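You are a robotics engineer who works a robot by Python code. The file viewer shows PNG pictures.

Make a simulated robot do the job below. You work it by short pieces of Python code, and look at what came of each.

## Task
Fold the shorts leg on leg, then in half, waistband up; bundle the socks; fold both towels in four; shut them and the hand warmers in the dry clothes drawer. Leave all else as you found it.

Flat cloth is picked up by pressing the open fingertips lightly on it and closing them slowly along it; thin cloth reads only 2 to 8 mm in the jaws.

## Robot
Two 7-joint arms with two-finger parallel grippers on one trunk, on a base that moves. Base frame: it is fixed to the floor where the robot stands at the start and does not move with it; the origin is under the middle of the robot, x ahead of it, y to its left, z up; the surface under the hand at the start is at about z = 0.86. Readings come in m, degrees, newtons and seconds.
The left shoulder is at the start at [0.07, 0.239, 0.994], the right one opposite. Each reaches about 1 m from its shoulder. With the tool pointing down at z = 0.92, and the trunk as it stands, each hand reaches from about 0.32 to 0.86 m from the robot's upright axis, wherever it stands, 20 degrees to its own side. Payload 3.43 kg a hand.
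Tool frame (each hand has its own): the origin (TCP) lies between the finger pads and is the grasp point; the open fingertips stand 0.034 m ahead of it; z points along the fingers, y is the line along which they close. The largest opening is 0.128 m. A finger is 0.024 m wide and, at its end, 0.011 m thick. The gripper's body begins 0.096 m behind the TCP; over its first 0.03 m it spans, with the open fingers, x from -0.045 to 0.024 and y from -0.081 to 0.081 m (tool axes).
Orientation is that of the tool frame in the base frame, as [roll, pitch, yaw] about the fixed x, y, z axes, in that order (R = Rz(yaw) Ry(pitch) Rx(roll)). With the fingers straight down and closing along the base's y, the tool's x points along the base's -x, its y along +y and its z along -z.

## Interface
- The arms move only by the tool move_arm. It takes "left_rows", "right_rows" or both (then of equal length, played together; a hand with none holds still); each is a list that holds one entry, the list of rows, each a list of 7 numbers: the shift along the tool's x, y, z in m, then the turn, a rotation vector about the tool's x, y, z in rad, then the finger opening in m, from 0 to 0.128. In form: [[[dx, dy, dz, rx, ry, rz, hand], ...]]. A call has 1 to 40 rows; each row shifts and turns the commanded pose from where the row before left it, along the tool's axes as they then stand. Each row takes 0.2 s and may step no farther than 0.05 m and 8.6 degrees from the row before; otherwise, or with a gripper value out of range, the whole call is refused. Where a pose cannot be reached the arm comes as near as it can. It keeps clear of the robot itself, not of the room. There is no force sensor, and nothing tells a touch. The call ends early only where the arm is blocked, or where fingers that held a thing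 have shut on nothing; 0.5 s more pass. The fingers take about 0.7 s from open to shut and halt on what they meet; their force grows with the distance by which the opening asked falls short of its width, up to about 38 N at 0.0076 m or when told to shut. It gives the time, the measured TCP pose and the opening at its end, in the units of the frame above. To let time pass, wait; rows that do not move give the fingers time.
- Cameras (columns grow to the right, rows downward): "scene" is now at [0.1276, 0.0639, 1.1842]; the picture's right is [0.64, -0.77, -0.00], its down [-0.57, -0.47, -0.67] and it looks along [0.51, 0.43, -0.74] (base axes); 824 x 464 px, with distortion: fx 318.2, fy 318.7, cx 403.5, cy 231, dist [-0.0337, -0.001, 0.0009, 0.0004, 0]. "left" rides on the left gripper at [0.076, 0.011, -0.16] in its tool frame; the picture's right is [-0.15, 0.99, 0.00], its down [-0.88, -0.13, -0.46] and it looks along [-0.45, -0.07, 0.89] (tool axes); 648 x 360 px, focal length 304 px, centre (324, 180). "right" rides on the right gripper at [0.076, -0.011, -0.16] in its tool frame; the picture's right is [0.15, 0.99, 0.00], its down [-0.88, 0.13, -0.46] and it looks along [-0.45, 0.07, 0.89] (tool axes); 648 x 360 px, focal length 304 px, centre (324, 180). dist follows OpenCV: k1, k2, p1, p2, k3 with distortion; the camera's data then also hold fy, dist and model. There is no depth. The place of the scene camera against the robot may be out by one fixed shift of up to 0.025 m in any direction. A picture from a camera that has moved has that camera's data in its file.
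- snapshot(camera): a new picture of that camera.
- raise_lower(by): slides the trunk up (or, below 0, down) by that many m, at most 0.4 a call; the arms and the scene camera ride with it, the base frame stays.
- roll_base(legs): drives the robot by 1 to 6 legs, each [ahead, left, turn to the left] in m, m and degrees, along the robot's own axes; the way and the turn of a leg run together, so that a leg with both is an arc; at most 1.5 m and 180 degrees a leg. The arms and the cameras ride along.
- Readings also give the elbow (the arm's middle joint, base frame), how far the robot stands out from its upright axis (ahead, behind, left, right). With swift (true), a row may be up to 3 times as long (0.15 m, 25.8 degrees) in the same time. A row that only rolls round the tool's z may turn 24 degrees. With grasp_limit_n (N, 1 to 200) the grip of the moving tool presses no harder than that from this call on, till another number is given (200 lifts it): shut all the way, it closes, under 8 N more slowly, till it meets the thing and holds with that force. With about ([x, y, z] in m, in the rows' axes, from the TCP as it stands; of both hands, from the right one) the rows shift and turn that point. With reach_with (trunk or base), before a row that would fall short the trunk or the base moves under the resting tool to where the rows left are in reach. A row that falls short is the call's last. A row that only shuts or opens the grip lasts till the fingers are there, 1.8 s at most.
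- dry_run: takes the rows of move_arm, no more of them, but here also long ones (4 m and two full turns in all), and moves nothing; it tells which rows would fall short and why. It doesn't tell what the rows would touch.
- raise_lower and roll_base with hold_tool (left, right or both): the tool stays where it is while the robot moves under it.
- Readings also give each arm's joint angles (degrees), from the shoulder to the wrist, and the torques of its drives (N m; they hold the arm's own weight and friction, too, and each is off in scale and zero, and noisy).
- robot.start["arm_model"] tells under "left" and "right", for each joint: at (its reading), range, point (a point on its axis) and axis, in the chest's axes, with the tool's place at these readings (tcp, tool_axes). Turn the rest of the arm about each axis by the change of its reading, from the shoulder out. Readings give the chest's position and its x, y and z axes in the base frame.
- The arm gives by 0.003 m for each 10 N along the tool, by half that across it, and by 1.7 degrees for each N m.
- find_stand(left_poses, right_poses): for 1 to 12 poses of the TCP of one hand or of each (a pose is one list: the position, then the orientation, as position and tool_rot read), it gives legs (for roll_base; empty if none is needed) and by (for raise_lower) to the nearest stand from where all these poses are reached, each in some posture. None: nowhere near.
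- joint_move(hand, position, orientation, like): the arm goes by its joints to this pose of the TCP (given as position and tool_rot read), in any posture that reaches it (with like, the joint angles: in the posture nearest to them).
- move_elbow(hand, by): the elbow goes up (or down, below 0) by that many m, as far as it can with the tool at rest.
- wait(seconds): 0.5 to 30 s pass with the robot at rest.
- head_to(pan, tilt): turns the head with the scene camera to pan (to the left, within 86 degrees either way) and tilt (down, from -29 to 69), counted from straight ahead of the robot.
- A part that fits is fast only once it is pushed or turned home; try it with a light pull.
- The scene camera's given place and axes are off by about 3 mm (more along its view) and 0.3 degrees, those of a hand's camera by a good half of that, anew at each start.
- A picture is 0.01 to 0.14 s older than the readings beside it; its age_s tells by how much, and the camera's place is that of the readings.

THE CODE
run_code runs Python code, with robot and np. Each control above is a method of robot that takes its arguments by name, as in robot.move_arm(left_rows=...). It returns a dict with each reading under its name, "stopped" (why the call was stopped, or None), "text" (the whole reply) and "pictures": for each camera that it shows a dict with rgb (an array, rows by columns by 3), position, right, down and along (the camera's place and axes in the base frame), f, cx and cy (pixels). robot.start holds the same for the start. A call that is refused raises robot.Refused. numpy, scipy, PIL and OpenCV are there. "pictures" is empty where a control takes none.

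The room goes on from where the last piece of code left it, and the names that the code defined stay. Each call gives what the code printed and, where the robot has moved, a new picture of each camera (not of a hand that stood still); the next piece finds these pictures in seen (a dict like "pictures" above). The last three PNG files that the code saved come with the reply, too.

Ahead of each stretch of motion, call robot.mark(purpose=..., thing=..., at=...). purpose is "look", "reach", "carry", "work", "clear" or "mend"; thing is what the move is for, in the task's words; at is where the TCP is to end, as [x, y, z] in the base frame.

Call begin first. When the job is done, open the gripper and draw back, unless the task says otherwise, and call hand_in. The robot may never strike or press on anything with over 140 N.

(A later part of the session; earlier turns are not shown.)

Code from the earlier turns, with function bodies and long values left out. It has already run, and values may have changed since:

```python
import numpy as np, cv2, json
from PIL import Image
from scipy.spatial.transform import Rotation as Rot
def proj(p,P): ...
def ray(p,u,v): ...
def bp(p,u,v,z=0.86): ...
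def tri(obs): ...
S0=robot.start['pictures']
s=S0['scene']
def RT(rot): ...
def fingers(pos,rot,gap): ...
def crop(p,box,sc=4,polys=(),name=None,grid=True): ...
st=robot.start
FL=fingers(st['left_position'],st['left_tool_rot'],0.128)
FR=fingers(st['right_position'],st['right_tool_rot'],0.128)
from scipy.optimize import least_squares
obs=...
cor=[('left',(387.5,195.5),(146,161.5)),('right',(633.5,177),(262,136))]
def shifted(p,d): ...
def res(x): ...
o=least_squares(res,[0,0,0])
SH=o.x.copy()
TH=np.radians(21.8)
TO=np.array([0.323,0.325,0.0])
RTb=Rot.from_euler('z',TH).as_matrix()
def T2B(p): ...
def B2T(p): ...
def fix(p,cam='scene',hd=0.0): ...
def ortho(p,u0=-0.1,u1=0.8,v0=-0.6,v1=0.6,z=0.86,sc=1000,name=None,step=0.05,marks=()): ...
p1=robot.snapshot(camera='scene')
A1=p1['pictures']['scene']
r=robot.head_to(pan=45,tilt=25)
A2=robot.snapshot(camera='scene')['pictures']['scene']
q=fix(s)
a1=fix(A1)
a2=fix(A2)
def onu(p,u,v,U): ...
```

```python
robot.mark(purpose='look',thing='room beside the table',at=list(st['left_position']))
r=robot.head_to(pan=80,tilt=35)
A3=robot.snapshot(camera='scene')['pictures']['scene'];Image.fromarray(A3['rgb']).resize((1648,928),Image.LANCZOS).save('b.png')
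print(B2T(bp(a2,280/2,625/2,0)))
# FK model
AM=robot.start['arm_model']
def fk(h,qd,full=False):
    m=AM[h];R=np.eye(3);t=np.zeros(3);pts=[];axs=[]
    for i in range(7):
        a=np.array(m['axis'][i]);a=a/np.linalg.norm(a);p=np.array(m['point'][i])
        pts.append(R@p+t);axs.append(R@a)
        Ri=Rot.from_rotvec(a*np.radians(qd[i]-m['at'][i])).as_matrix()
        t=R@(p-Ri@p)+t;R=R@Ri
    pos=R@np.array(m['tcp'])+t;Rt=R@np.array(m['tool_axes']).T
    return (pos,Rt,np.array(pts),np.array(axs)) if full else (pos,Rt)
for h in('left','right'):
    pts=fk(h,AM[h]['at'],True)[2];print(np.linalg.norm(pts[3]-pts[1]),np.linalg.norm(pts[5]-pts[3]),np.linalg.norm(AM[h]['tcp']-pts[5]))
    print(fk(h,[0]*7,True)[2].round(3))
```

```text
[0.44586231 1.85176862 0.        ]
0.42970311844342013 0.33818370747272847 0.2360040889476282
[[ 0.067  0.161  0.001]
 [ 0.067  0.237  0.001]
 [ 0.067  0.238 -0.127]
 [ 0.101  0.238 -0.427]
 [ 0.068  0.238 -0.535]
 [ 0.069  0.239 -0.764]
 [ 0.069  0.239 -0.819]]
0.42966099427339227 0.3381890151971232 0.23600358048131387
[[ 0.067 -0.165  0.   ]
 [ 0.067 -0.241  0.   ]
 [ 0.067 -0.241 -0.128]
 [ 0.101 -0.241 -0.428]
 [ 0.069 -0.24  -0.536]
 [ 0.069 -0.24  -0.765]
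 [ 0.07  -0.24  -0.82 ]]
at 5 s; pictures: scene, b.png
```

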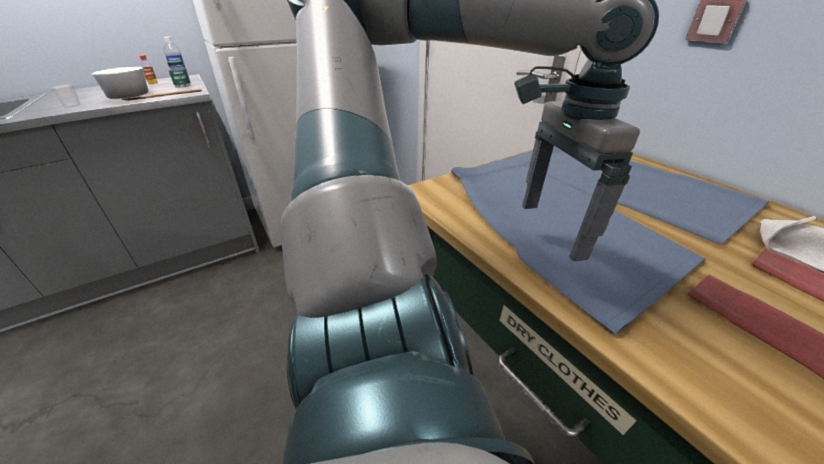

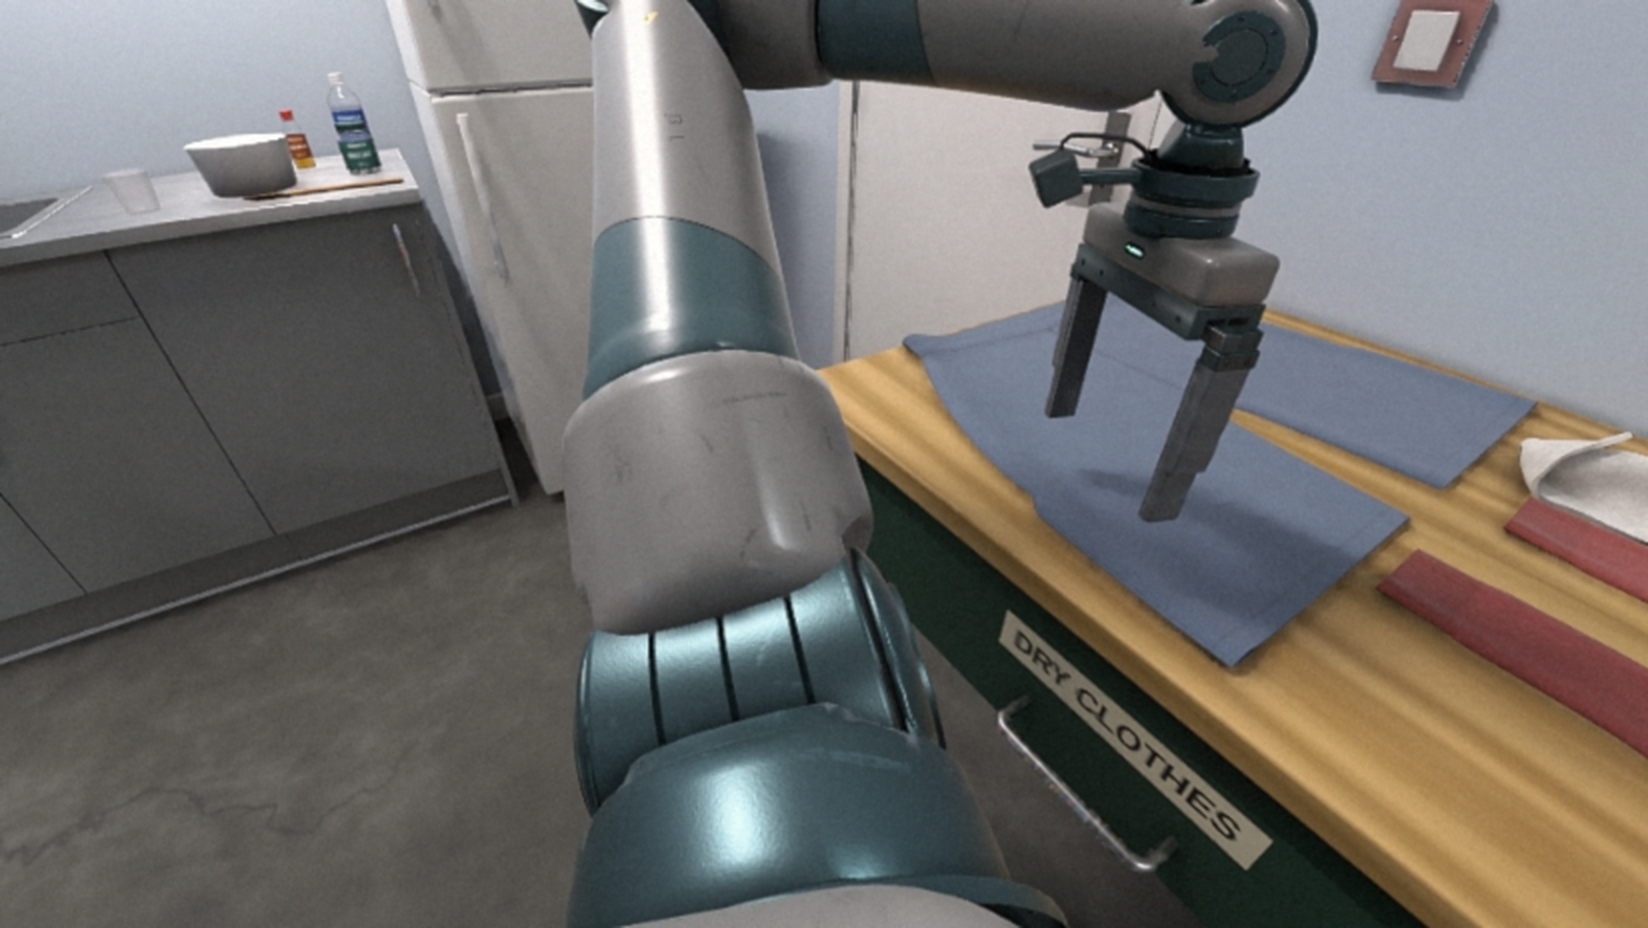

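```python
ST=dict(r)
def upd(r,show=True):
    global ST
    if 'left_position' in r: ST=dict(r)
    if r.get('stopped'): print('STOPPED:',r['stopped'])
    if show: stat()
    return r
def stat():
    x,y,h=ST['robot x, y, heading']
    print('t',ST['time_s'],'base',B2T([x,y,0])[:2].round(3),'hd',round(h-21.8,1),'chest z',ST['chest position'][2],'head',ST['head pan, tilt'])
    for hd in('left','right'):
        p,R=pose(hd)
        print(' ',hd,'tcp',p.round(4),'tip',(p+R[:,2]*0.034).round(4),'z',R[:,2].round(2),'y',R[:,1].round(2),'gap',ST[hd+'_finger_gap'],'elb',B2T(ST[hd+'_elbow']).round(2),'q',np.round(ST[hd+'_joint angles']).astype(int).tolist())
def pose(h):
    return B2T(ST[h+'_position']),RTb.T@RT(ST[h+'_tool_rot'])
def goto_base(u,v,hd=0,**kw):
    x,y,h=ST['robot x, y, heading']
    tgt=T2B([u,v,0]);dth=hd+21.8-h
    d=Rot.from_euler('z',-(h+dth/2),degrees=True).as_matrix()@(tgt-[x,y,0])
    d=d/np.sinc(np.radians(dth)/2/np.pi)
    return upd(robot.roll_base(legs=[[float(d[0]),float(d[1]),float(dth)]],**kw))
def snap(cam='scene'):
    p=robot.snapshot(camera=cam)['pictures'][cam]
    return fix(p,cam,ST['robot x, y, heading'][2])
def big(p,name,sc=2):
    h,w=p['rgb'].shape[:2];Image.fromarray(p['rgb']).resize((w*sc,h*sc),Image.LANCZOS).save(name)
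def mark(purpose,thing,pT): robot.mark(purpose=purpose,thing=thing,at=[float(x) for x in T2B(pT)])
mark('reach','shorts',[0.08,0.58,1.2])
upd(robot.raise_lower(by=0.25))
goto_base(-0.29,0.12)
upd(robot.head_to(pan=0,tilt=45))
P=snap();big(P,'a.png');ortho(P,name='o.png');
```

```text
t 8.5 base [-0.422 -0.184] hd -21.8 chest z 1.2435 head [80.0, 35.0]
  left tcp [0.0865 0.1133 1.1987] tip [0.0864 0.1133 1.1647] z [-0. -0. -1.] y [ 0.37  0.93 -0.  ] gap 0.1281 elb [-0.14  0.37  1.45] q [13, 118, 1, 127, 121, -85, 32]
  right tcp [ 0.2157 -0.3509  1.1712] tip [ 0.2156 -0.351   1.1372] z [-0. -0. -1.] y [ 0.37  0.93 -0.  ] gap 0.1281 elb [-0.05 -0.56  1.36] q [105, 1, -88, 65, -77, 98, -114]
t 11.7 base [-0.291  0.129] hd -0.1 chest z 1.2435 head [80.0, 35.0]
  left tcp [0.0755 0.588  1.1993] tip [0.0754 0.588  1.1653] z [-0. -0. -1.] y [ 0.  1. -0.] gap 0.1281 elb [-0.23  0.74  1.45] q [13, 118, 1, 127, 121, -85, 32]
  right tcp [0.3668 0.204  1.1725] tip [0.3667 0.2039 1.1385] z [-0. -0. -1.] y [ 0.  1. -0.] gap 0.1281 elb [ 0.2  -0.09  1.36] q [105, 1, -88, 65, -77, 98, -114]
t 13.6 base [-0.291  0.129] hd -0.1 chest z 1.2435 head [0.0, 45.1]
  left tcp [0.0755 0.589  1.199 ] tip [0.0755 0.5889 1.165 ] z [-0. -0. -1.] y [ 0.  1. -0.] gap 0.1281 elb [-0.23  0.74  1.45] q [13, 118, 1, 127, 121, -85, 32]
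  right tcp [0.3667 0.2051 1.1724] tip [0.3666 0.205  1.1384] z [-0. -0. -1.] y [ 0.  1. -0.] gap 0.1281 elb [ 0.2  -0.09  1.36] q [105, 1, -88, 65, -77, 98, -114]
at 14 s; pictures: scene, right, left, a.png, o.png
```

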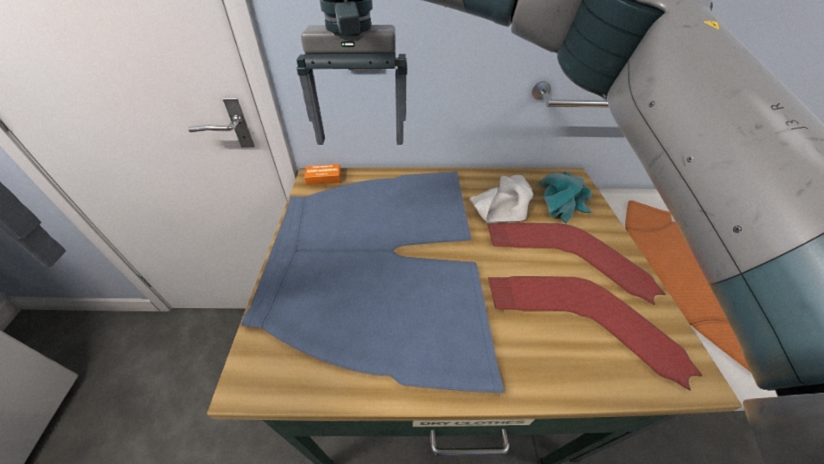

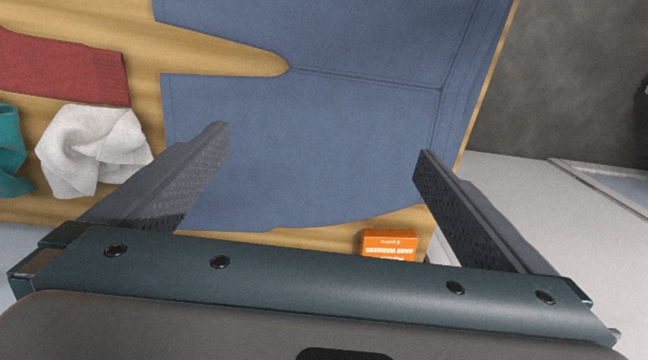

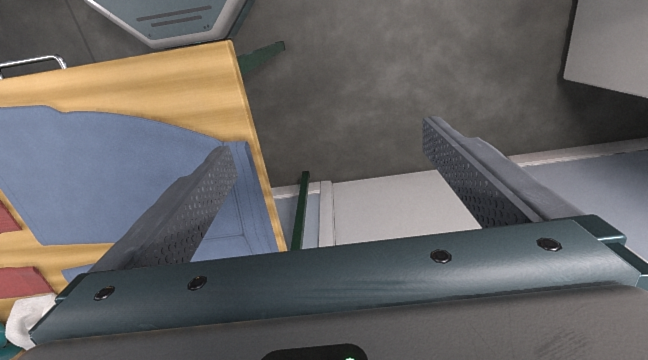

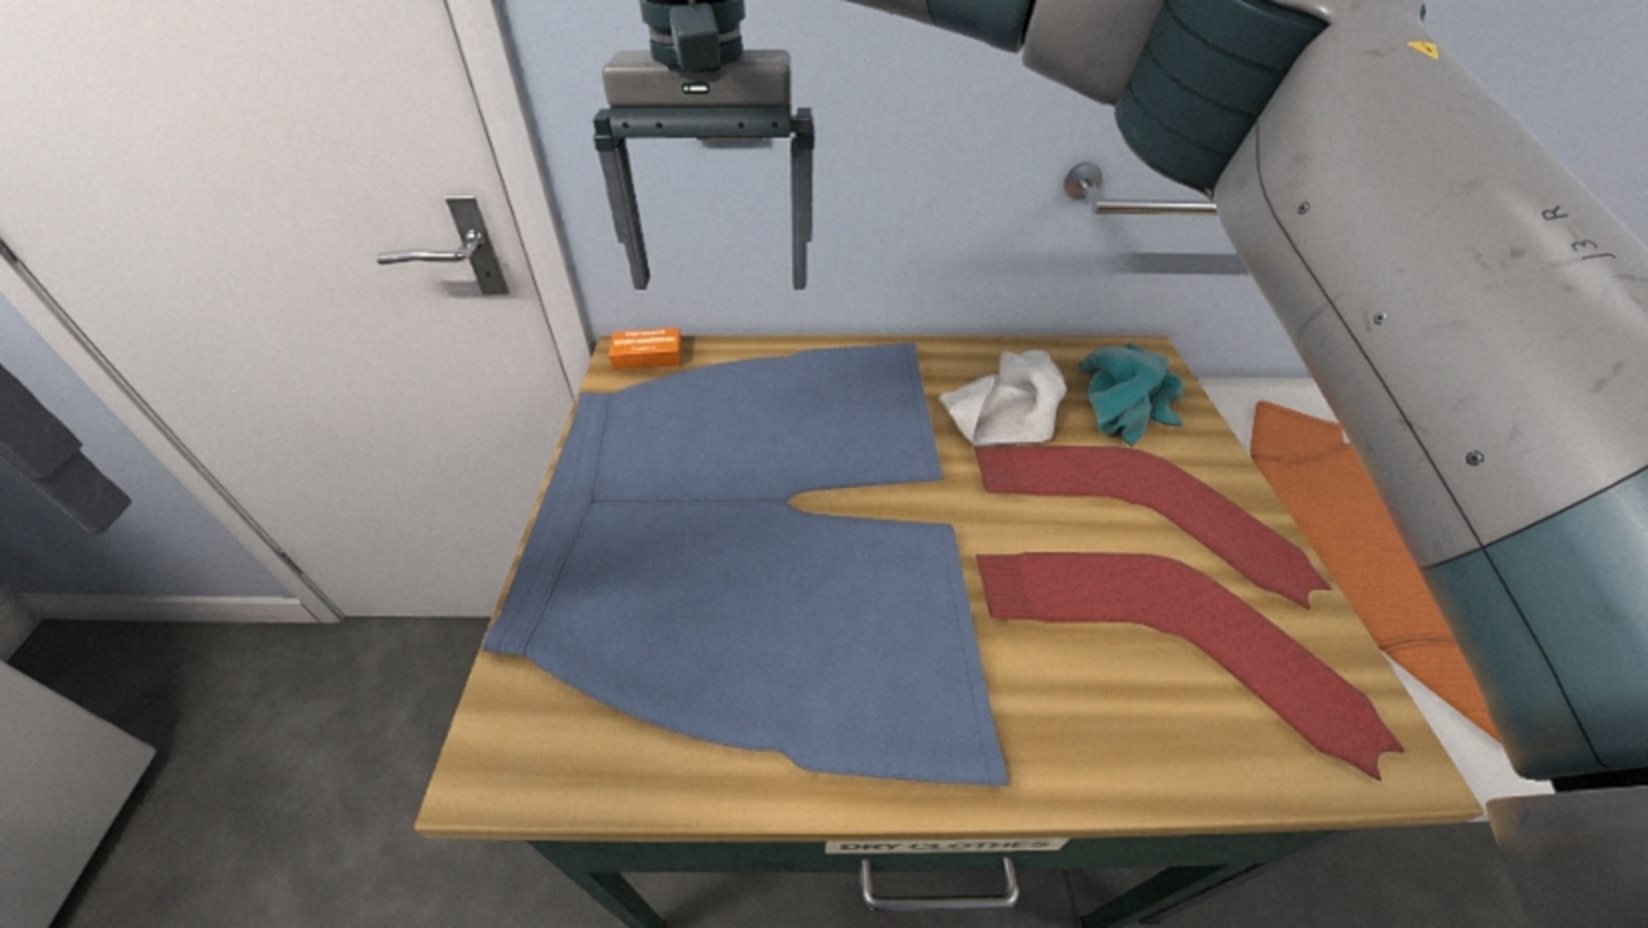

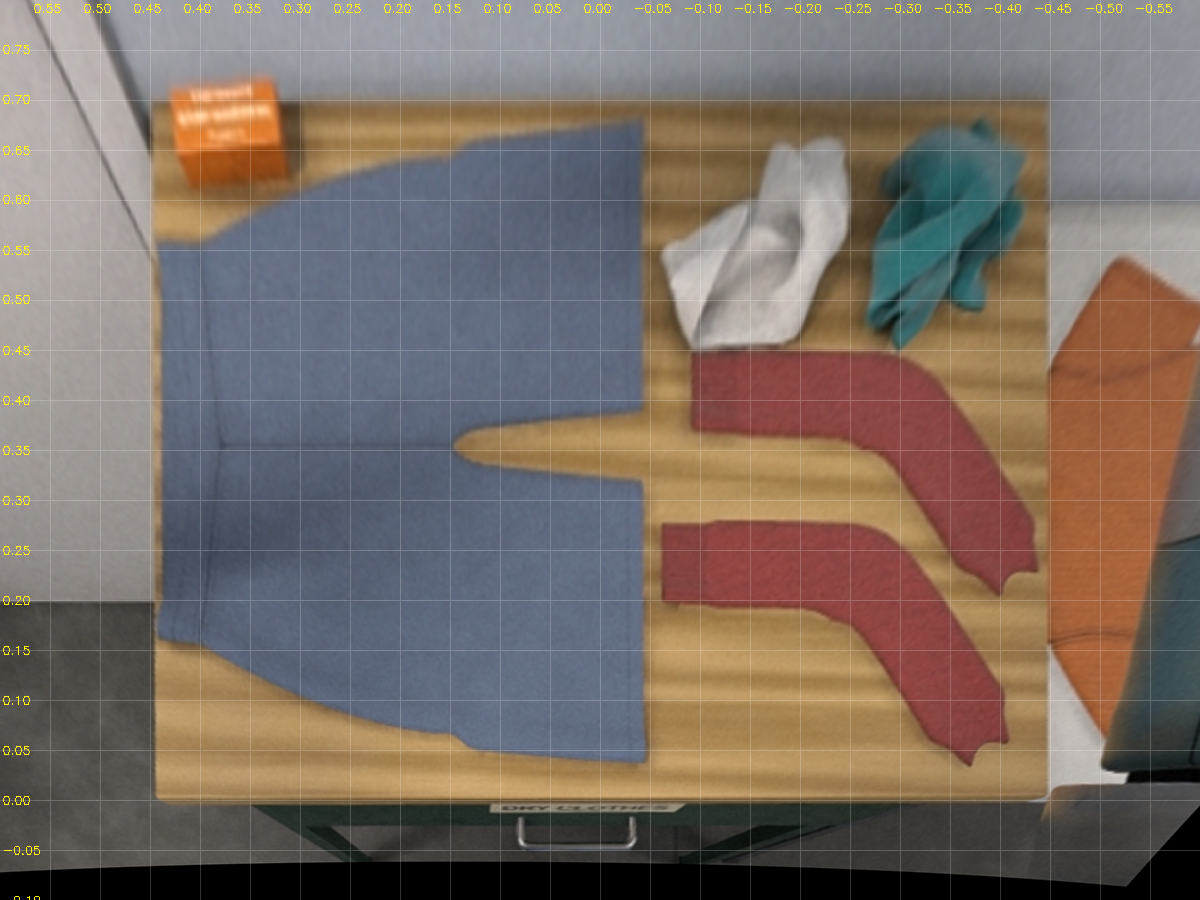

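```python
PL=snap('left');PR=snap('right')
crop(PL,(0,20,320,300),4,name='a.png');crop(PR,(0,0,330,250),4,name='b.png');crop(PR,(330,170,480,290),8,name='c.png')
for nm,ob in dict(crotch=[(P,787/2,502/2),(PR,290,67)],hem=[(P,942/2,480/2),(PR,160,72.5)],FL=[(P,417/2,828/2),(PL,233,41)],rail=[(P,1082/2,181/2),(a2,1155/2,263/2),(a1,178/2,215/2)],railbar=[(P,1098/2,207/2),(a1,178/2,225/2)],door=[(P,380/2,259/2),(fix(A3),1035/2,147/2),(a2,572/2,284/2)]).items():
    X,e=tri(ob);print(nm,B2T(X).round(4),e)
print(B2T(bp(P,400/2,617/2,0)),B2T(bp(P,150/2,620/2,0)))
```

```text
crotch [0.3519 0.1489 0.86  ] [array([-0.9,  0.2]), array([-1.5,  0.1])]
hem [ 0.3874 -0.0405  0.8594] [array([-0.5,  0.3]), array([-1. ,  0.2])]
FL [0.0047 0.454  0.8373] [array([-1.3,  2.2]), array([-0.1,  2.5])]
rail [ 0.6957 -0.2367  1.1007] [array([-0.3,  0.6]), array([-0.3, -0.9]), array([1. , 0.3])]
railbar [ 0.6221 -0.2346  1.0995] [array([ 0. , -0.1]), array([-0.1,  0.1])]
door [0.6484 0.7064 1.016 ] [array([-1.3,  1.1]), array([ 0.6, -0.5]), array([ 0.7, -0.1])]
[0.71161072 1.16832761 0.        ] [0.69253334 1.84278611 0.        ]
at 14 s; pictures: a.png, b.png, c.png
```

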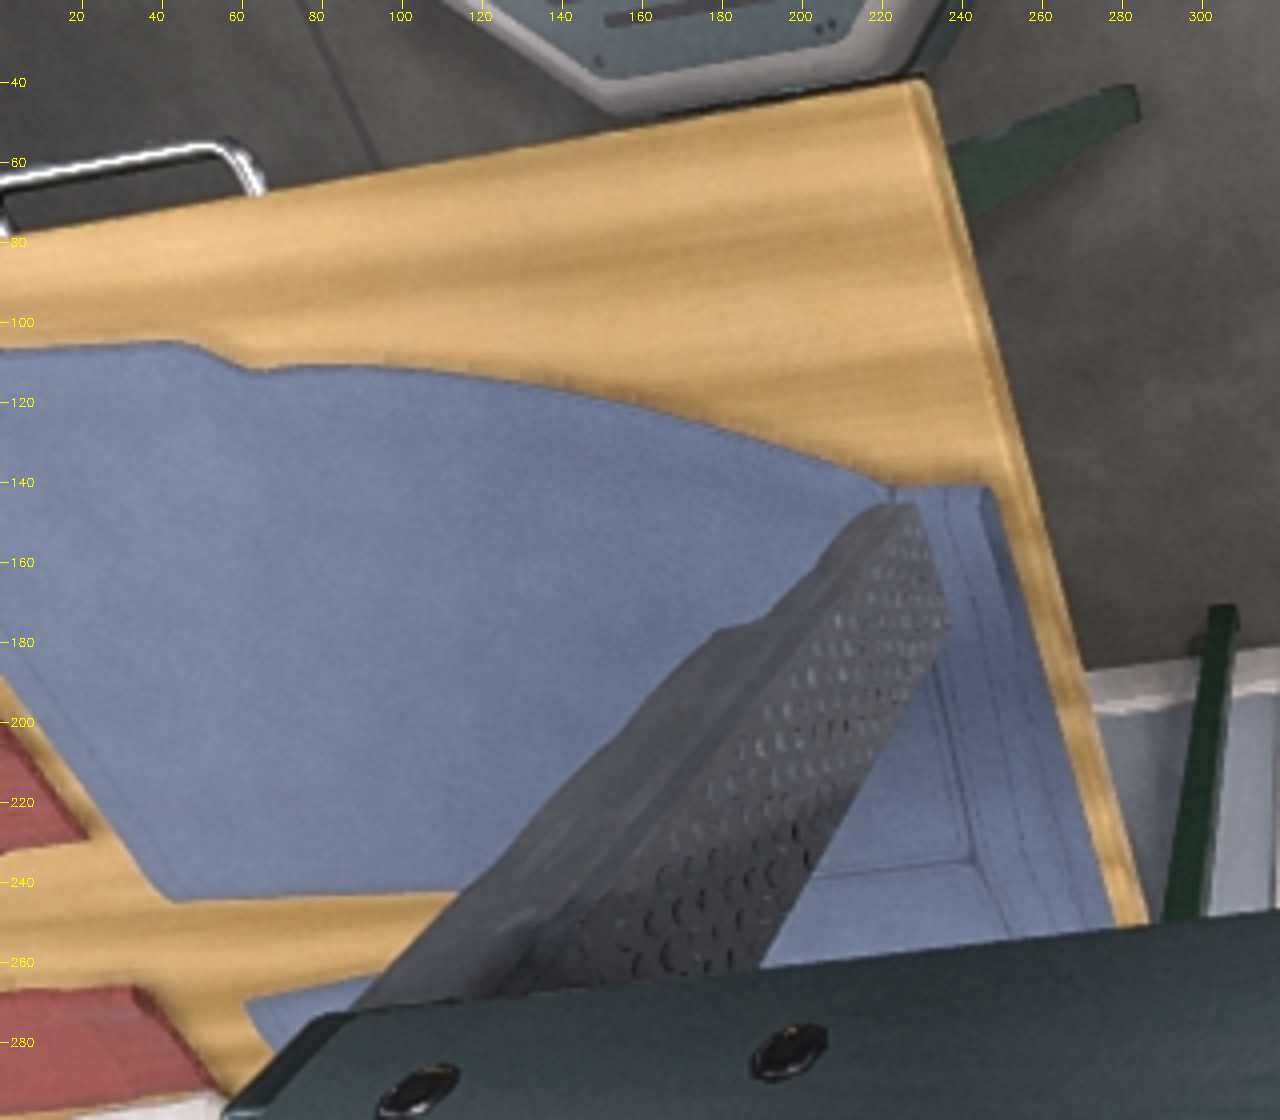

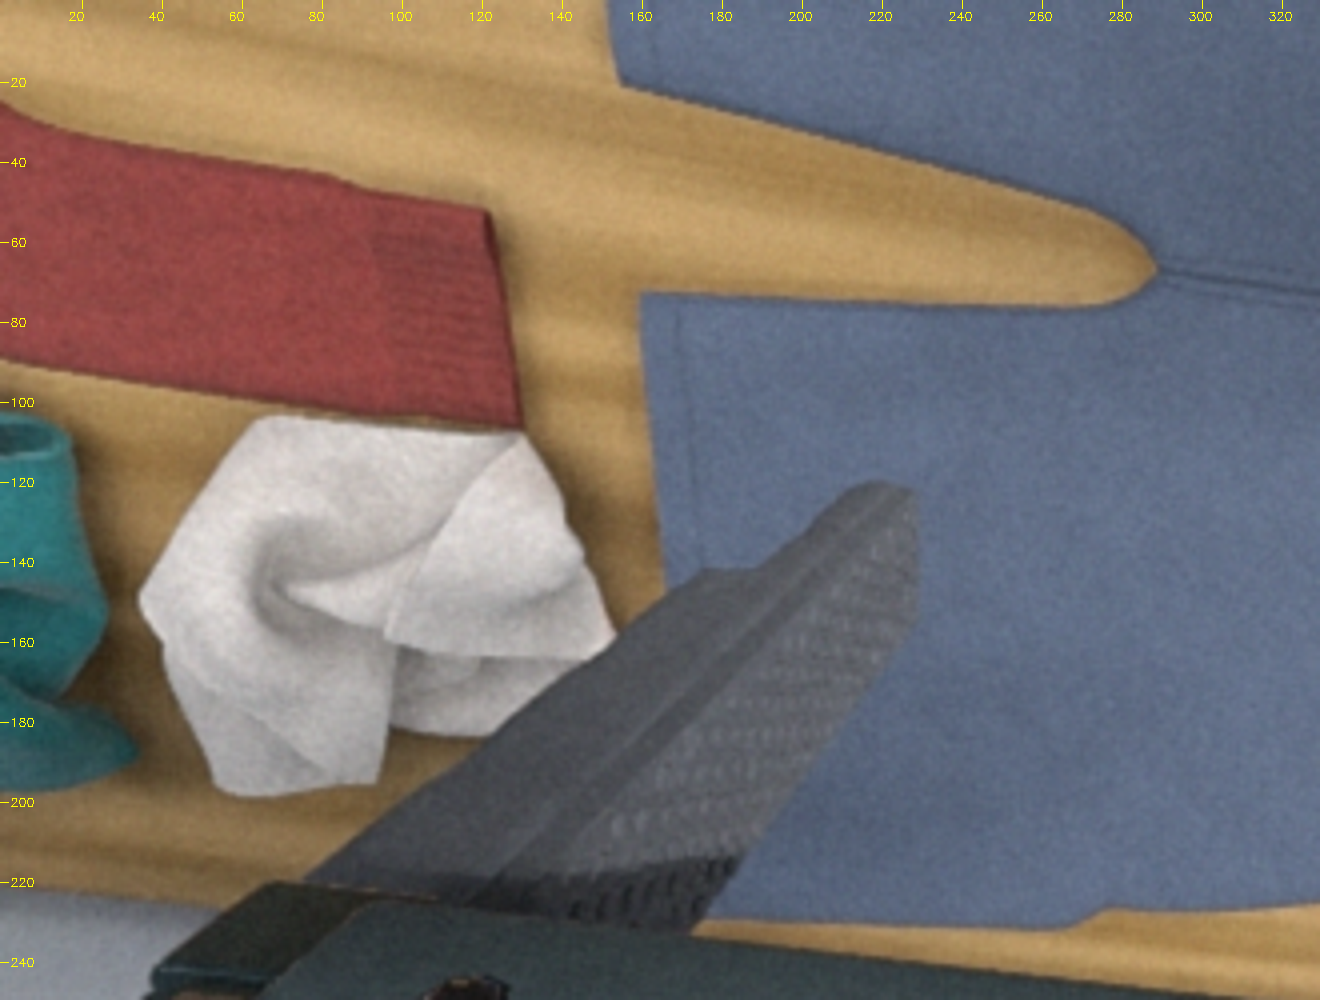

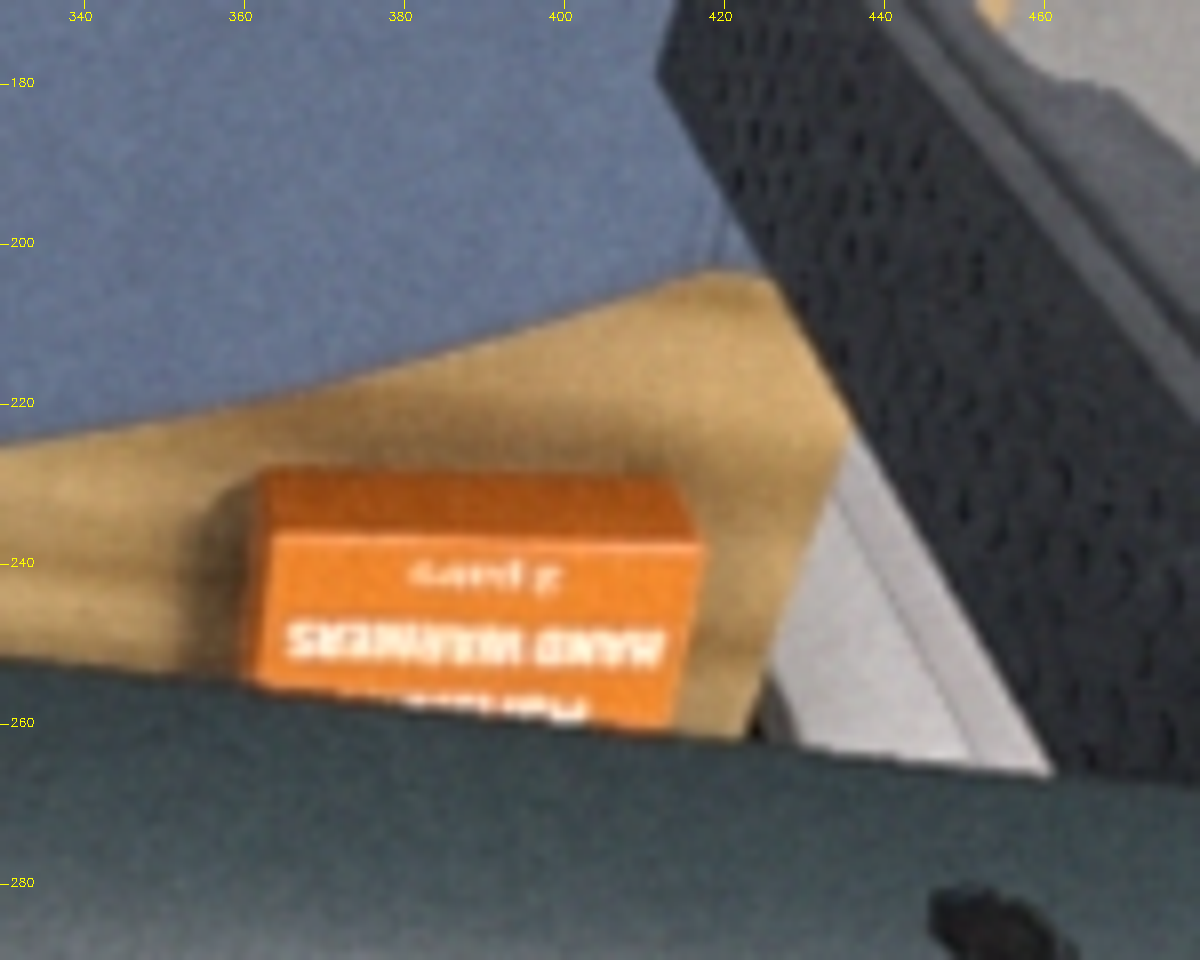

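```python
from scipy.spatial.transform import Slerp
from scipy.interpolate import PchipInterpolator
ZT=0.860
R0=np.diag([-1.,1,-1])
def ori(tilt=0,yaw=0,side=0,spin=0):
    # tilt: fingers lean to +u ; side: fingers lean to +v ; yaw about vertical (applied last); spin about the tool's z
    return Rot.from_euler('z',yaw,degrees=True).as_matrix()@Rot.from_euler('x',side,degrees=True).as_matrix()@Rot.from_euler('y',-tilt,degrees=True).as_matrix()@R0@Rot.from_euler('z',spin,degrees=True).as_matrix()
CMD={};GAP={'left':0.128,'right':0.128}
def sync(hs=('left','right')):
    for h in hs: CMD[h]=pose(h)
sync()
def tip(h): p,R=CMD[h];return p+R[:,2]*0.034
def low(p,R):
    # tip centre such that the finger's lowest edge (across its width) is at p
    return np.array(p,float)-R[:,0]*0.012*(-np.sign(R[2,0]) if abs(R[2,0])>0.05 else 0)
def plan(h,wps,start=None):
    # wps: list of (tip, R, gap, nrows); smooth through the waypoints
    p0,Rr=start[:2] if start else CMD[h];g=start[2] if start else GAP[h]
    Ps=[p0+Rr[:,2]*0.034];Rs=[Rr];Gs=[g];ts=[0]
    for p,R,gp,n in wps:
        Ps.append(Ps[-1] if p is None else np.array(p,float));Rs.append(Rs[-1] if R is None else R);Gs.append(Gs[-1] if gp is None else gp);ts.append(ts[-1]+n)
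    t=np.arange(1,ts[-1]+1)
    Pp=PchipInterpolator(ts,np.array(Ps))(t);Rq=Slerp(ts,Rot.from_matrix(np.array(Rs)))(t).as_matrix();G=np.interp(t,ts,Gs)
    rows=[];pc,Rc=p0,Rr;out=[]
    for p,R,gp in zip(Pp,Rq,G):
        p=p-R[:,2]*0.034
        rows.append([float(x) for x in list(Rc.T@(p-pc))+list(Rot.from_matrix(Rc.T@R).as_rotvec())+[np.clip(gp,0,0.128)]]);pc,Rc=p,R;out.append((p,R,gp))
    return rows,out
def chk(rows):
    a=np.array(rows);return len(a),np.linalg.norm(a[:,:3],axis=1).max().round(3),np.degrees(np.linalg.norm(a[:,3:6],axis=1).max()).round(1)
def mk(L,Rr):
    kw={};outs={}
    for h,w in(('left',L),('right',Rr)):
        if w: kw[h+'_rows'],outs[h]=plan(h,w)
    n=max(len(v) for v in kw.values())
    for k in kw:
        while len(kw[k])<n: kw[k].append([0.]*6+[kw[k][-1][6]])
    return kw,outs
def dry(L=None,R=None):
    kw,outs=mk(L,R);print({k:chk(v) for k,v in kw.items()})
    r=robot.dry_run(**{k:[v] for k,v in kw.items()});print(r['text']);return r
def go(L=None,R=None,show=True,**opt):
    kw,outs=mk(L,R)
    r=robot.move_arm(**{k:[v] for k,v in kw.items()},**opt)
    upd(r,show)
    for h in outs:
        CMD[h]=outs[h][-1][:2];GAP[h]=outs[h][-1][2]
        e=pose(h)[0]-CMD[h][0];er=np.degrees(Rot.from_matrix(CMD[h][1].T@pose(h)[1]).magnitude())
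        print('  err',h,(e*1000).round(1),round(er,1),'tq',np.round(ST[h+'_joint torques'],1).tolist())
        if np.linalg.norm(e)>0.008 or r.get('stopped') or er>3: print('  RESYNC',h,r['text'][:300]);sync([h])
    return r
Rr_=ori(38);Rl_=ori(20)
gR=low([0.660,0.0,ZT],Rr_);gL=low([0.538,0.40,ZT],Rl_)
up=lambda z:np.array([0,0,z])
dry(L=[(gL+up(0.1)+[-0.04,0,0],Rl_,0.05,12),(gL+up(0.02),None,None,3),([0.355,0.38,1.04],ori(25),None,8),([0.175,0.38,0.88],ori(30),None,8)],
    R=[(gR+up(0.1)+[-0.05,0,0],Rr_,0.05,12),(gR+up(0.02),None,None,3),([0.355,0.02,1.15],ori(30),None,10),([0.05,0.02,0.88],ori(0),None,10)]);
```

```text
{'left_rows': (35, np.float64(0.06), np.float64(1.7)), 'right_rows': (35, np.float64(0.058), np.float64(3.2))}
left hand would fall short: row 11, 12, 13, 14, 15, 16, 17, 18, 19, 30, 31, 32, 33, 34, 35 (row 11: joint 1, 2 at its end (1 is at the shoulder); short by 0.014 m and 1.0 degrees; the last pose is in reach with the trunk moved by 0.05 m; with reach_with the robot looks for a place from which the rows are in reach)
at 14 s; pictures: scene
```

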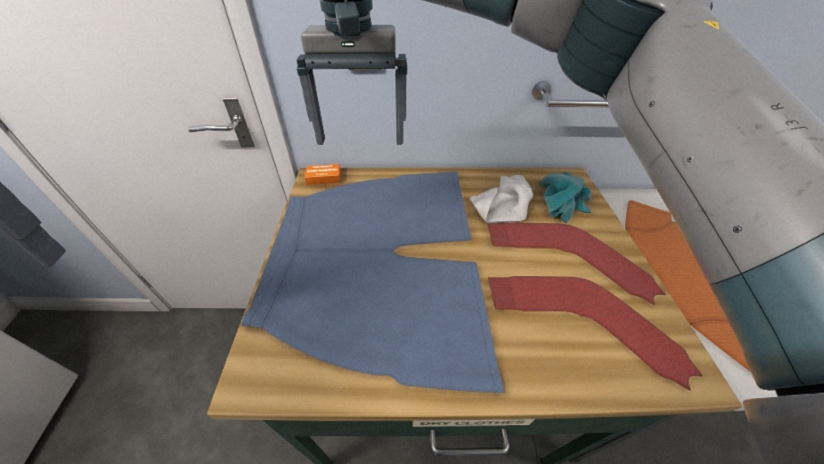

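```python
def chest():
    return np.array(ST['chest position']),np.array(ST['chest axes']).T
def toC(pT,RTT,dz=0,db=(0,0)):
    c,A=chest();c=c+[0,0,dz]+RTb@np.array([db[0],db[1],0]);return A.T@(T2B(pT)-c),A.T@RTb@RTT
def ik(h,tipT,R,q0,elb_z=None,dz=0,db=(0,0),w=0.002):
    p,Rc=toC(np.array(tipT)-R[:,2]*0.034,R,dz,db);rg=np.array(AM[h]['range'],float);q0=np.array(q0,float)
    def f(q):
        pos,Rt,pts,ax=fk(h,q,True)
        r=list((pos-p)*100)+list(Rot.from_matrix(Rc.T@Rt).as_rotvec()*30)+list((q-q0)*w*0.1)
        if elb_z is not None: r.append((pts[3][2]-elb_z)*2)
        return r
    o=least_squares(f,np.clip(q0,rg[:,0]+3,rg[:,1]-3),bounds=(rg[:,0]+2,rg[:,1]-2))
    pos,Rt,pts,ax=fk(h,o.x,True);c,A=chest()
    return o.x.round(0),round(np.linalg.norm(pos-p),4),B2T(A@pts[3]+c+[0,0,dz]+RTb@np.array([db[0],db[1],0])).round(2)
for ez in(0.05,-0.05,-0.12):
    print(ez)
    qq=[70,30,80,60,80,-90,90]
    for t_,R_ in[(gL+up(0.12)+[-0.08,0,0],Rl_),(gL,Rl_),([0.355,0.38,1.04],ori(25)),([0.175,0.38,0.88],ori(20)),([0.175,0.38,0.88],ori(0))]:
        o=ik('left',t_,R_,qq,ez);print('L',o);qq=o[0]
    qq=ST['right_joint angles']
    for t_,R_ in[(gR,Rr_),([0.355,0.02,1.15],ori(30)),([0.05,0.02,0.88],ori(0))]:
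        o=ik('right',t_,R_,qq,ez);print('R',o);qq=o[0]
```

```text
0.05
L (array([  99.,   41., -106.,   89.,   81.,  -67.,   52.]), np.float64(0.0), array([0.13, 0.62, 1.29]))
L (array([ 100.,   22., -139.,   64.,  109.,  -39.,   37.]), np.float64(0.0), array([0.19, 0.51, 1.29]))
L (array([100.,  51., -96., 118.,  73., -79.,  70.]), np.float64(0.0), array([0.08, 0.68, 1.29]))
L (array([ 104.,   50., -133.,  142.,   48.,  -67.,  103.]), np.float64(0.0033), array([0.08, 0.68, 1.29]))
L (array([ 103.,   49., -124.,  128.,   81.,  -66.,   79.]), np.float64(0.0), array([0.08, 0.67, 1.29]))
R (array([  91.,    0., -145.,   37.,  -70.,   29., -135.]), np.float64(0.0001), array([ 0.21, -0.1 ,  1.22]))
R (array([  96.,   30.,  -75.,  114., -108.,  100., -101.]), np.float64(0.0), array([ 0.17, -0.3 ,  1.29]))
R (array([  99.,   23., -122.,  142., -106.,   66.,  -60.]), np.float64(0.0066), array([ 0.19, -0.25,  1.29]))
-0.05
L (array([ 80.,  41., -74.,  89.,  67., -85.,  47.]), np.float64(0.0), array([0.13, 0.62, 1.19]))
L (array([ 83.,  31., -97.,  64.,  76., -61.,  39.]), np.float64(0.0), array([0.17, 0.56, 1.19]))
L (array([ 78.,  48., -67., 118.,  66., -96.,  63.]), np.float64(0.0), array([0.09, 0.67, 1.19]))
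L (array([  80.,   57., -102.,  142.,   50.,  -81.,   90.]), np.float64(0.0033), array([0.04, 0.71, 1.19]))
L (array([ 80.,  54., -94., 128.,  77., -84.,  75.]), np.float64(0.0), array([0.06, 0.69, 1.19]))
R (array([  85.,    5., -120.,   37.,  -96.,   37., -134.]), np.float64(0.0), array([ 0.21, -0.12,  1.19]))
R (array([  85.,   26.,  -59.,  114., -115.,  113., -106.]), np.float64(0.0), array([ 0.18, -0.27,  1.22]))
R (array([  84.,   29., -104.,  142., -106.,   84.,  -66.]), np.float64(0.0066), array([ 0.17, -0.29,  1.19]))
-0.12
L (array([ 67.,  36., -52.,  89.,  56., -97.,  40.]), np.float64(0.0), array([0.13, 0.6 , 1.12]))
L (array([ 70.,  29., -69.,  64.,  59., -74.,  33.]), np.float64(0.0), array([0.15, 0.55, 1.12]))
L (array([  65.,   42.,  -48.,  118.,   60., -108.,   57.]), np.float64(0.0), array([0.1 , 0.64, 1.12]))
L (array([ 60.,  57., -78., 142.,  50., -91.,  82.]), np.float64(0.0033), array([0.01, 0.71, 1.12]))
L (array([ 62.,  53., -72., 128.,  74., -96.,  72.]), np.float64(0.0), array([0.04, 0.69, 1.12]))
R (array([  72.,    7.,  -72.,   37., -134.,   52., -143.]), np.float64(0.0), array([ 0.19, -0.13,  1.12]))
R (array([  85.,   26.,  -59.,  114., -115.,  113., -106.]), np.float64(0.0), array([ 0.18, -0.27,  1.22]))
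R (array([  72.,   30.,  -91.,  142., -107.,   96.,  -69.]), np.float64(0.0066), array([ 0.15, -0.3 ,  1.12]))
at 14 s; pictures: none, as the robot has not moved
```

```python
def jm(h,tipT,R,like=None,show=True):
    p=T2B(np.array(tipT)-R[:,2]*0.034);e=Rot.from_matrix(RTb@R).as_euler('xyz',degrees=True)
    kw=dict(like=[float(x) for x in like]) if like is not None else {}
    r=upd(robot.joint_move(hand=h,position=p.tolist(),orientation=e.tolist(),**kw),show);sync([h]);return r
def jpath(h,q1):
    q0=np.array(ST[h+'_joint angles']);c,A=chest()
    for a in np.linspace(0,1,7):
        pos,Rt,pts,ax=fk(h,q0+(np.array(q1)-q0)*a,True);print(B2T(A@pos+c).round(2),B2T(A@pts[3]+c).round(2),B2T(A@pts[5]+c).round(2))
preL=gL+up(0.12)+[-0.08,0,0]
qL=ik('left',preL,Rl_,[80,41,-74,89,67,-85,47],-0.04)[0];jpath('left',qL)
mark('reach','shorts',gR+up(0.05))
go(R=[(gR+up(0.09)+[-0.06,0,0],Rr_,0.05,11),(gR+up(0.025),None,None,4)])
mark('reach','shorts',gL+up(0.05))
jm('left',preL,Rl_,qL)
go(L=[(gL+up(0.025),Rl_,0.05,5)])
```

```text
[0.07 0.59 1.2 ] [-0.23  0.75  1.45] [0.07 0.59 1.44]
[0.11 0.63 1.15] [-0.23  0.78  1.35] [0.09 0.66 1.39]
[0.17 0.64 1.09] [-0.19  0.8   1.26] [0.12 0.69 1.32]
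[0.24 0.61 1.04] [-0.12  0.78  1.2 ] [0.19 0.68 1.26]
[0.31 0.55 1.  ] [-0.04  0.75  1.16] [0.26 0.61 1.22]
[0.39 0.48 0.99] [0.05 0.69 1.16] [0.33 0.51 1.22]
[0.46 0.4  1.02] [0.13 0.62 1.2 ] [0.38 0.4  1.24]
t 18.0 base [-0.291  0.129] hd -0.1 chest z 1.2435 head [0.0, 45.1]
  left tcp [0.0755 0.5887 1.199 ] tip [0.0755 0.5887 1.165 ] z [-0. -0. -1.] y [ 0.  1. -0.] gap 0.1281 elb [-0.23  0.74  1.45] q [13, 118, 1, 127, 121, -85, 32]
  right tcp [ 0.6475 -0.0013  0.9207] tip [ 0.6685 -0.0013  0.8939] z [ 0.62  0.   -0.79] y [0. 1. 0.] gap 0.0499 elb [ 0.21 -0.16  1.18] q [82, 10, -99, 43, -115, 47, -134]
  err right [-1.  -1.3  1.5] 0.2 tq [42.9, 0.3, 4.6, -1.0, -0.4, -0.5, 0.1]
t 23.3 base [-0.291  0.129] hd -0.1 chest z 1.2429 head [0.0, 45.1]
  left tcp [0.4577 0.3999 1.0154] tip [0.4693 0.3998 0.9834] z [ 0.34 -0.   -0.94] y [-0.  1. -0.] gap 0.1281 elb [0.12 0.63 1.21] q [83, 42, -79, 90, 70, -83, 48]
  right tcp [ 0.648  -0.0015  0.9202] tip [ 0.6689 -0.0014  0.8934] z [ 0.62  0.   -0.79] y [0. 1. 0.] gap 0.0499 elb [ 0.21 -0.16  1.18] q [82, 10, -99, 44, -115, 48, -133]
t 25.0 base [-0.291  0.129] hd -0.1 chest z 1.2429 head [0.0, 45.1]
  left tcp [0.5377 0.3996 0.9218] tip [0.5494 0.3996 0.8899] z [ 0.34  0.   -0.94] y [0. 1. 0.] gap 0.0499 elb [0.16 0.56 1.16] q [77, 32, -79, 67, 66, -72, 36]
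  right tcp [ 0.6478 -0.0016  0.9206] tip [ 0.6688 -0.0015  0.8938] z [ 0.62  0.   -0.79] y [0. 1. 0.] gap 0.0499 elb [ 0.21 -0.16  1.18] q [82, 10, -99, 44, -115, 48, -133]
  err left [ 0.1 -0.4  0.7] 0.3 tq [41.0, 1.4, 6.0, 1.2, -0.1, 0.3, -0.1]
at 25 s; pictures: scene, right, left
```

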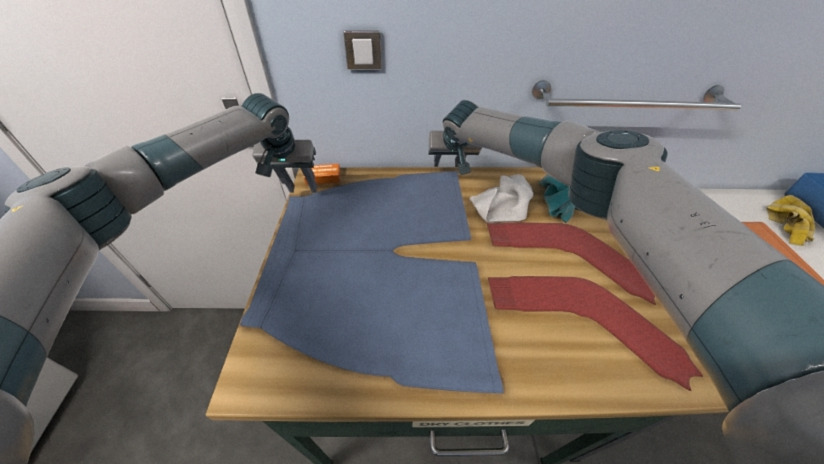

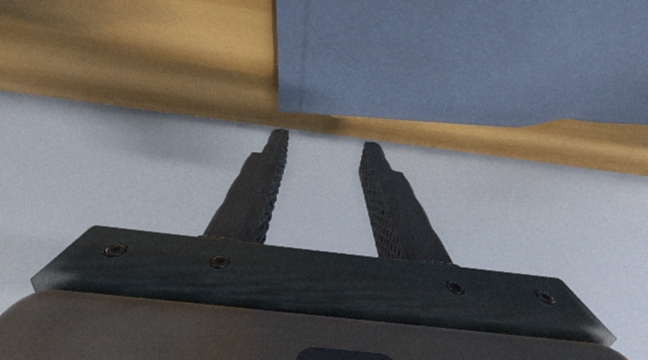

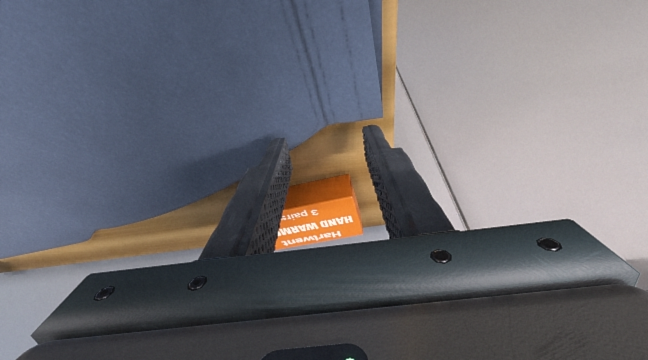

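```python
PL=snap('left');PR=snap('right');P=snap()
a=ortho(PL,0.42,0.72,0.25,0.5,sc=2500,marks=[(0.538,0.425),(0.538,0.375)]);b=ortho(PR,0.42,0.72,-0.12,0.13,sc=2500,marks=[(0.66,0.025),(0.66,-0.025)])
Image.fromarray(np.hstack([a,b])).save('o.png')
crop(P,(724,160,824,260),8,name='a.png')
for nm,ob in dict(hem=[(P,457.5,172),(PR,279,110)],waist=[(P,289.5,196),(PL,383,118)],notch=[(PR,535,125),(PL,89,241)]).items():
    X,e=tri(ob);print(nm,B2T(X).round(4),e)
```

```text
hem [ 0.617  -0.0315  0.9009] [array([-0.4, -0.8]), array([-1.9, -4.7])]
waist [0.5539 0.4434 0.861 ] [array([-0.7,  0.6]), array([-2.2,  2.6])]
notch [0.6478 0.1409 0.8644] [array([-0.4,  1.7]), array([-0.1, -1.1])]
at 25 s; pictures: o.png, a.png
```

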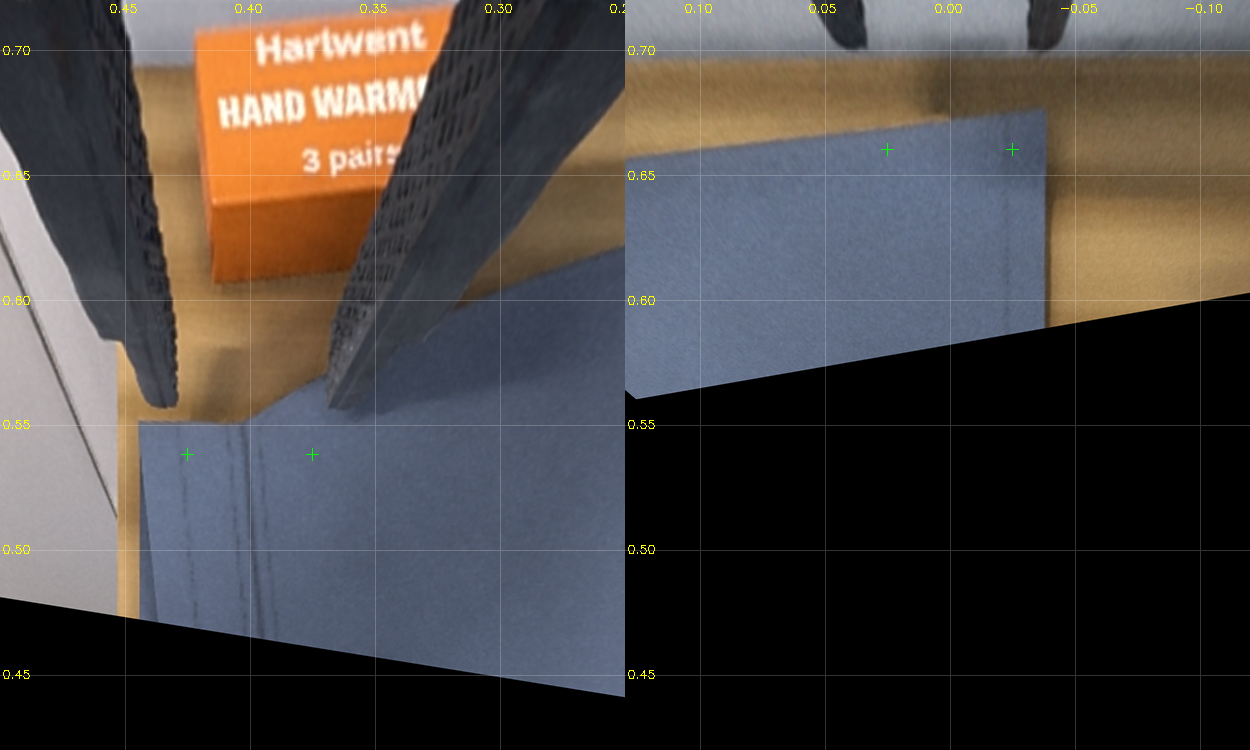

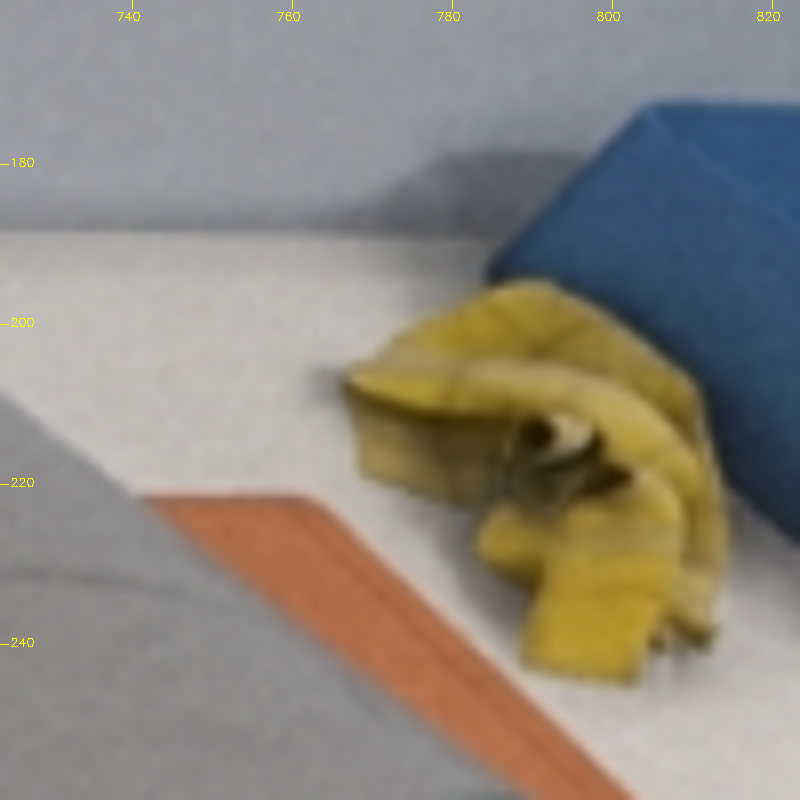

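```python
def force(h,tq0):
    q=ST[h+'_joint angles'];pos,Rt,pts,ax=fk(h,q,True)
    J=np.array([np.cross(a,pos-p) for a,p in zip(ax,pts)])
    d=np.array(ST[h+'_joint torques'])-tq0
    return round(float(-(J[:,2]@d)/(J[:,2]@J[:,2])),1)
gR=low([0.656,0.002,ZT],Rr_);gL=low([0.535,0.403,ZT],Rl_)
mark('reach','shorts',gR+up(0.027))
go(L=[(gL+up(0.007),None,None,3)],R=[(gR+up(0.007),None,None,3)],show=False)
tq={h:np.array(ST[h+'_joint torques']) for h in('left','right')}
for z in(0.002,-0.001):
    go(L=[(gL+up(z),None,None,1)],R=[(gR+up(z),None,None,1)],show=False);print(z,[force(h,tq[h]) for h in tq])
```

```text
err left [ 0.5 -0.1  0.1] 0.4 tq [40.4, 1.0, 6.3, 1.2, -0.1, 0.4, -0.1]
  err right [-0.7 -1.7  1.1] 0.3 tq [43.1, -0.5, 4.6, -0.1, -0.4, -0.5, 0.1]
  err left [ 0.6 -0.5  1.1] 0.4 tq [39.1, 1.0, 5.7, 1.2, -0.0, 0.5, -0.1]
  err right [-0.7 -1.2  1.2] 0.3 tq [42.1, 0.6, 4.6, -0.7, -0.4, -0.8, 0.3]
0.002 [1.7, 1.0]
  err left [ 0.3 -0.4  3.4] 0.5 tq [34.8, 2.0, 4.9, 1.1, 0.2, -0.2, -0.0]
  err right [-0.8 -1.5  2.8] 0.3 tq [41.0, -0.5, 4.5, -1.7, -0.2, -0.6, 0.1]
-0.001 [6.8, 2.1]
at 28 s; pictures: scene, right, left
```

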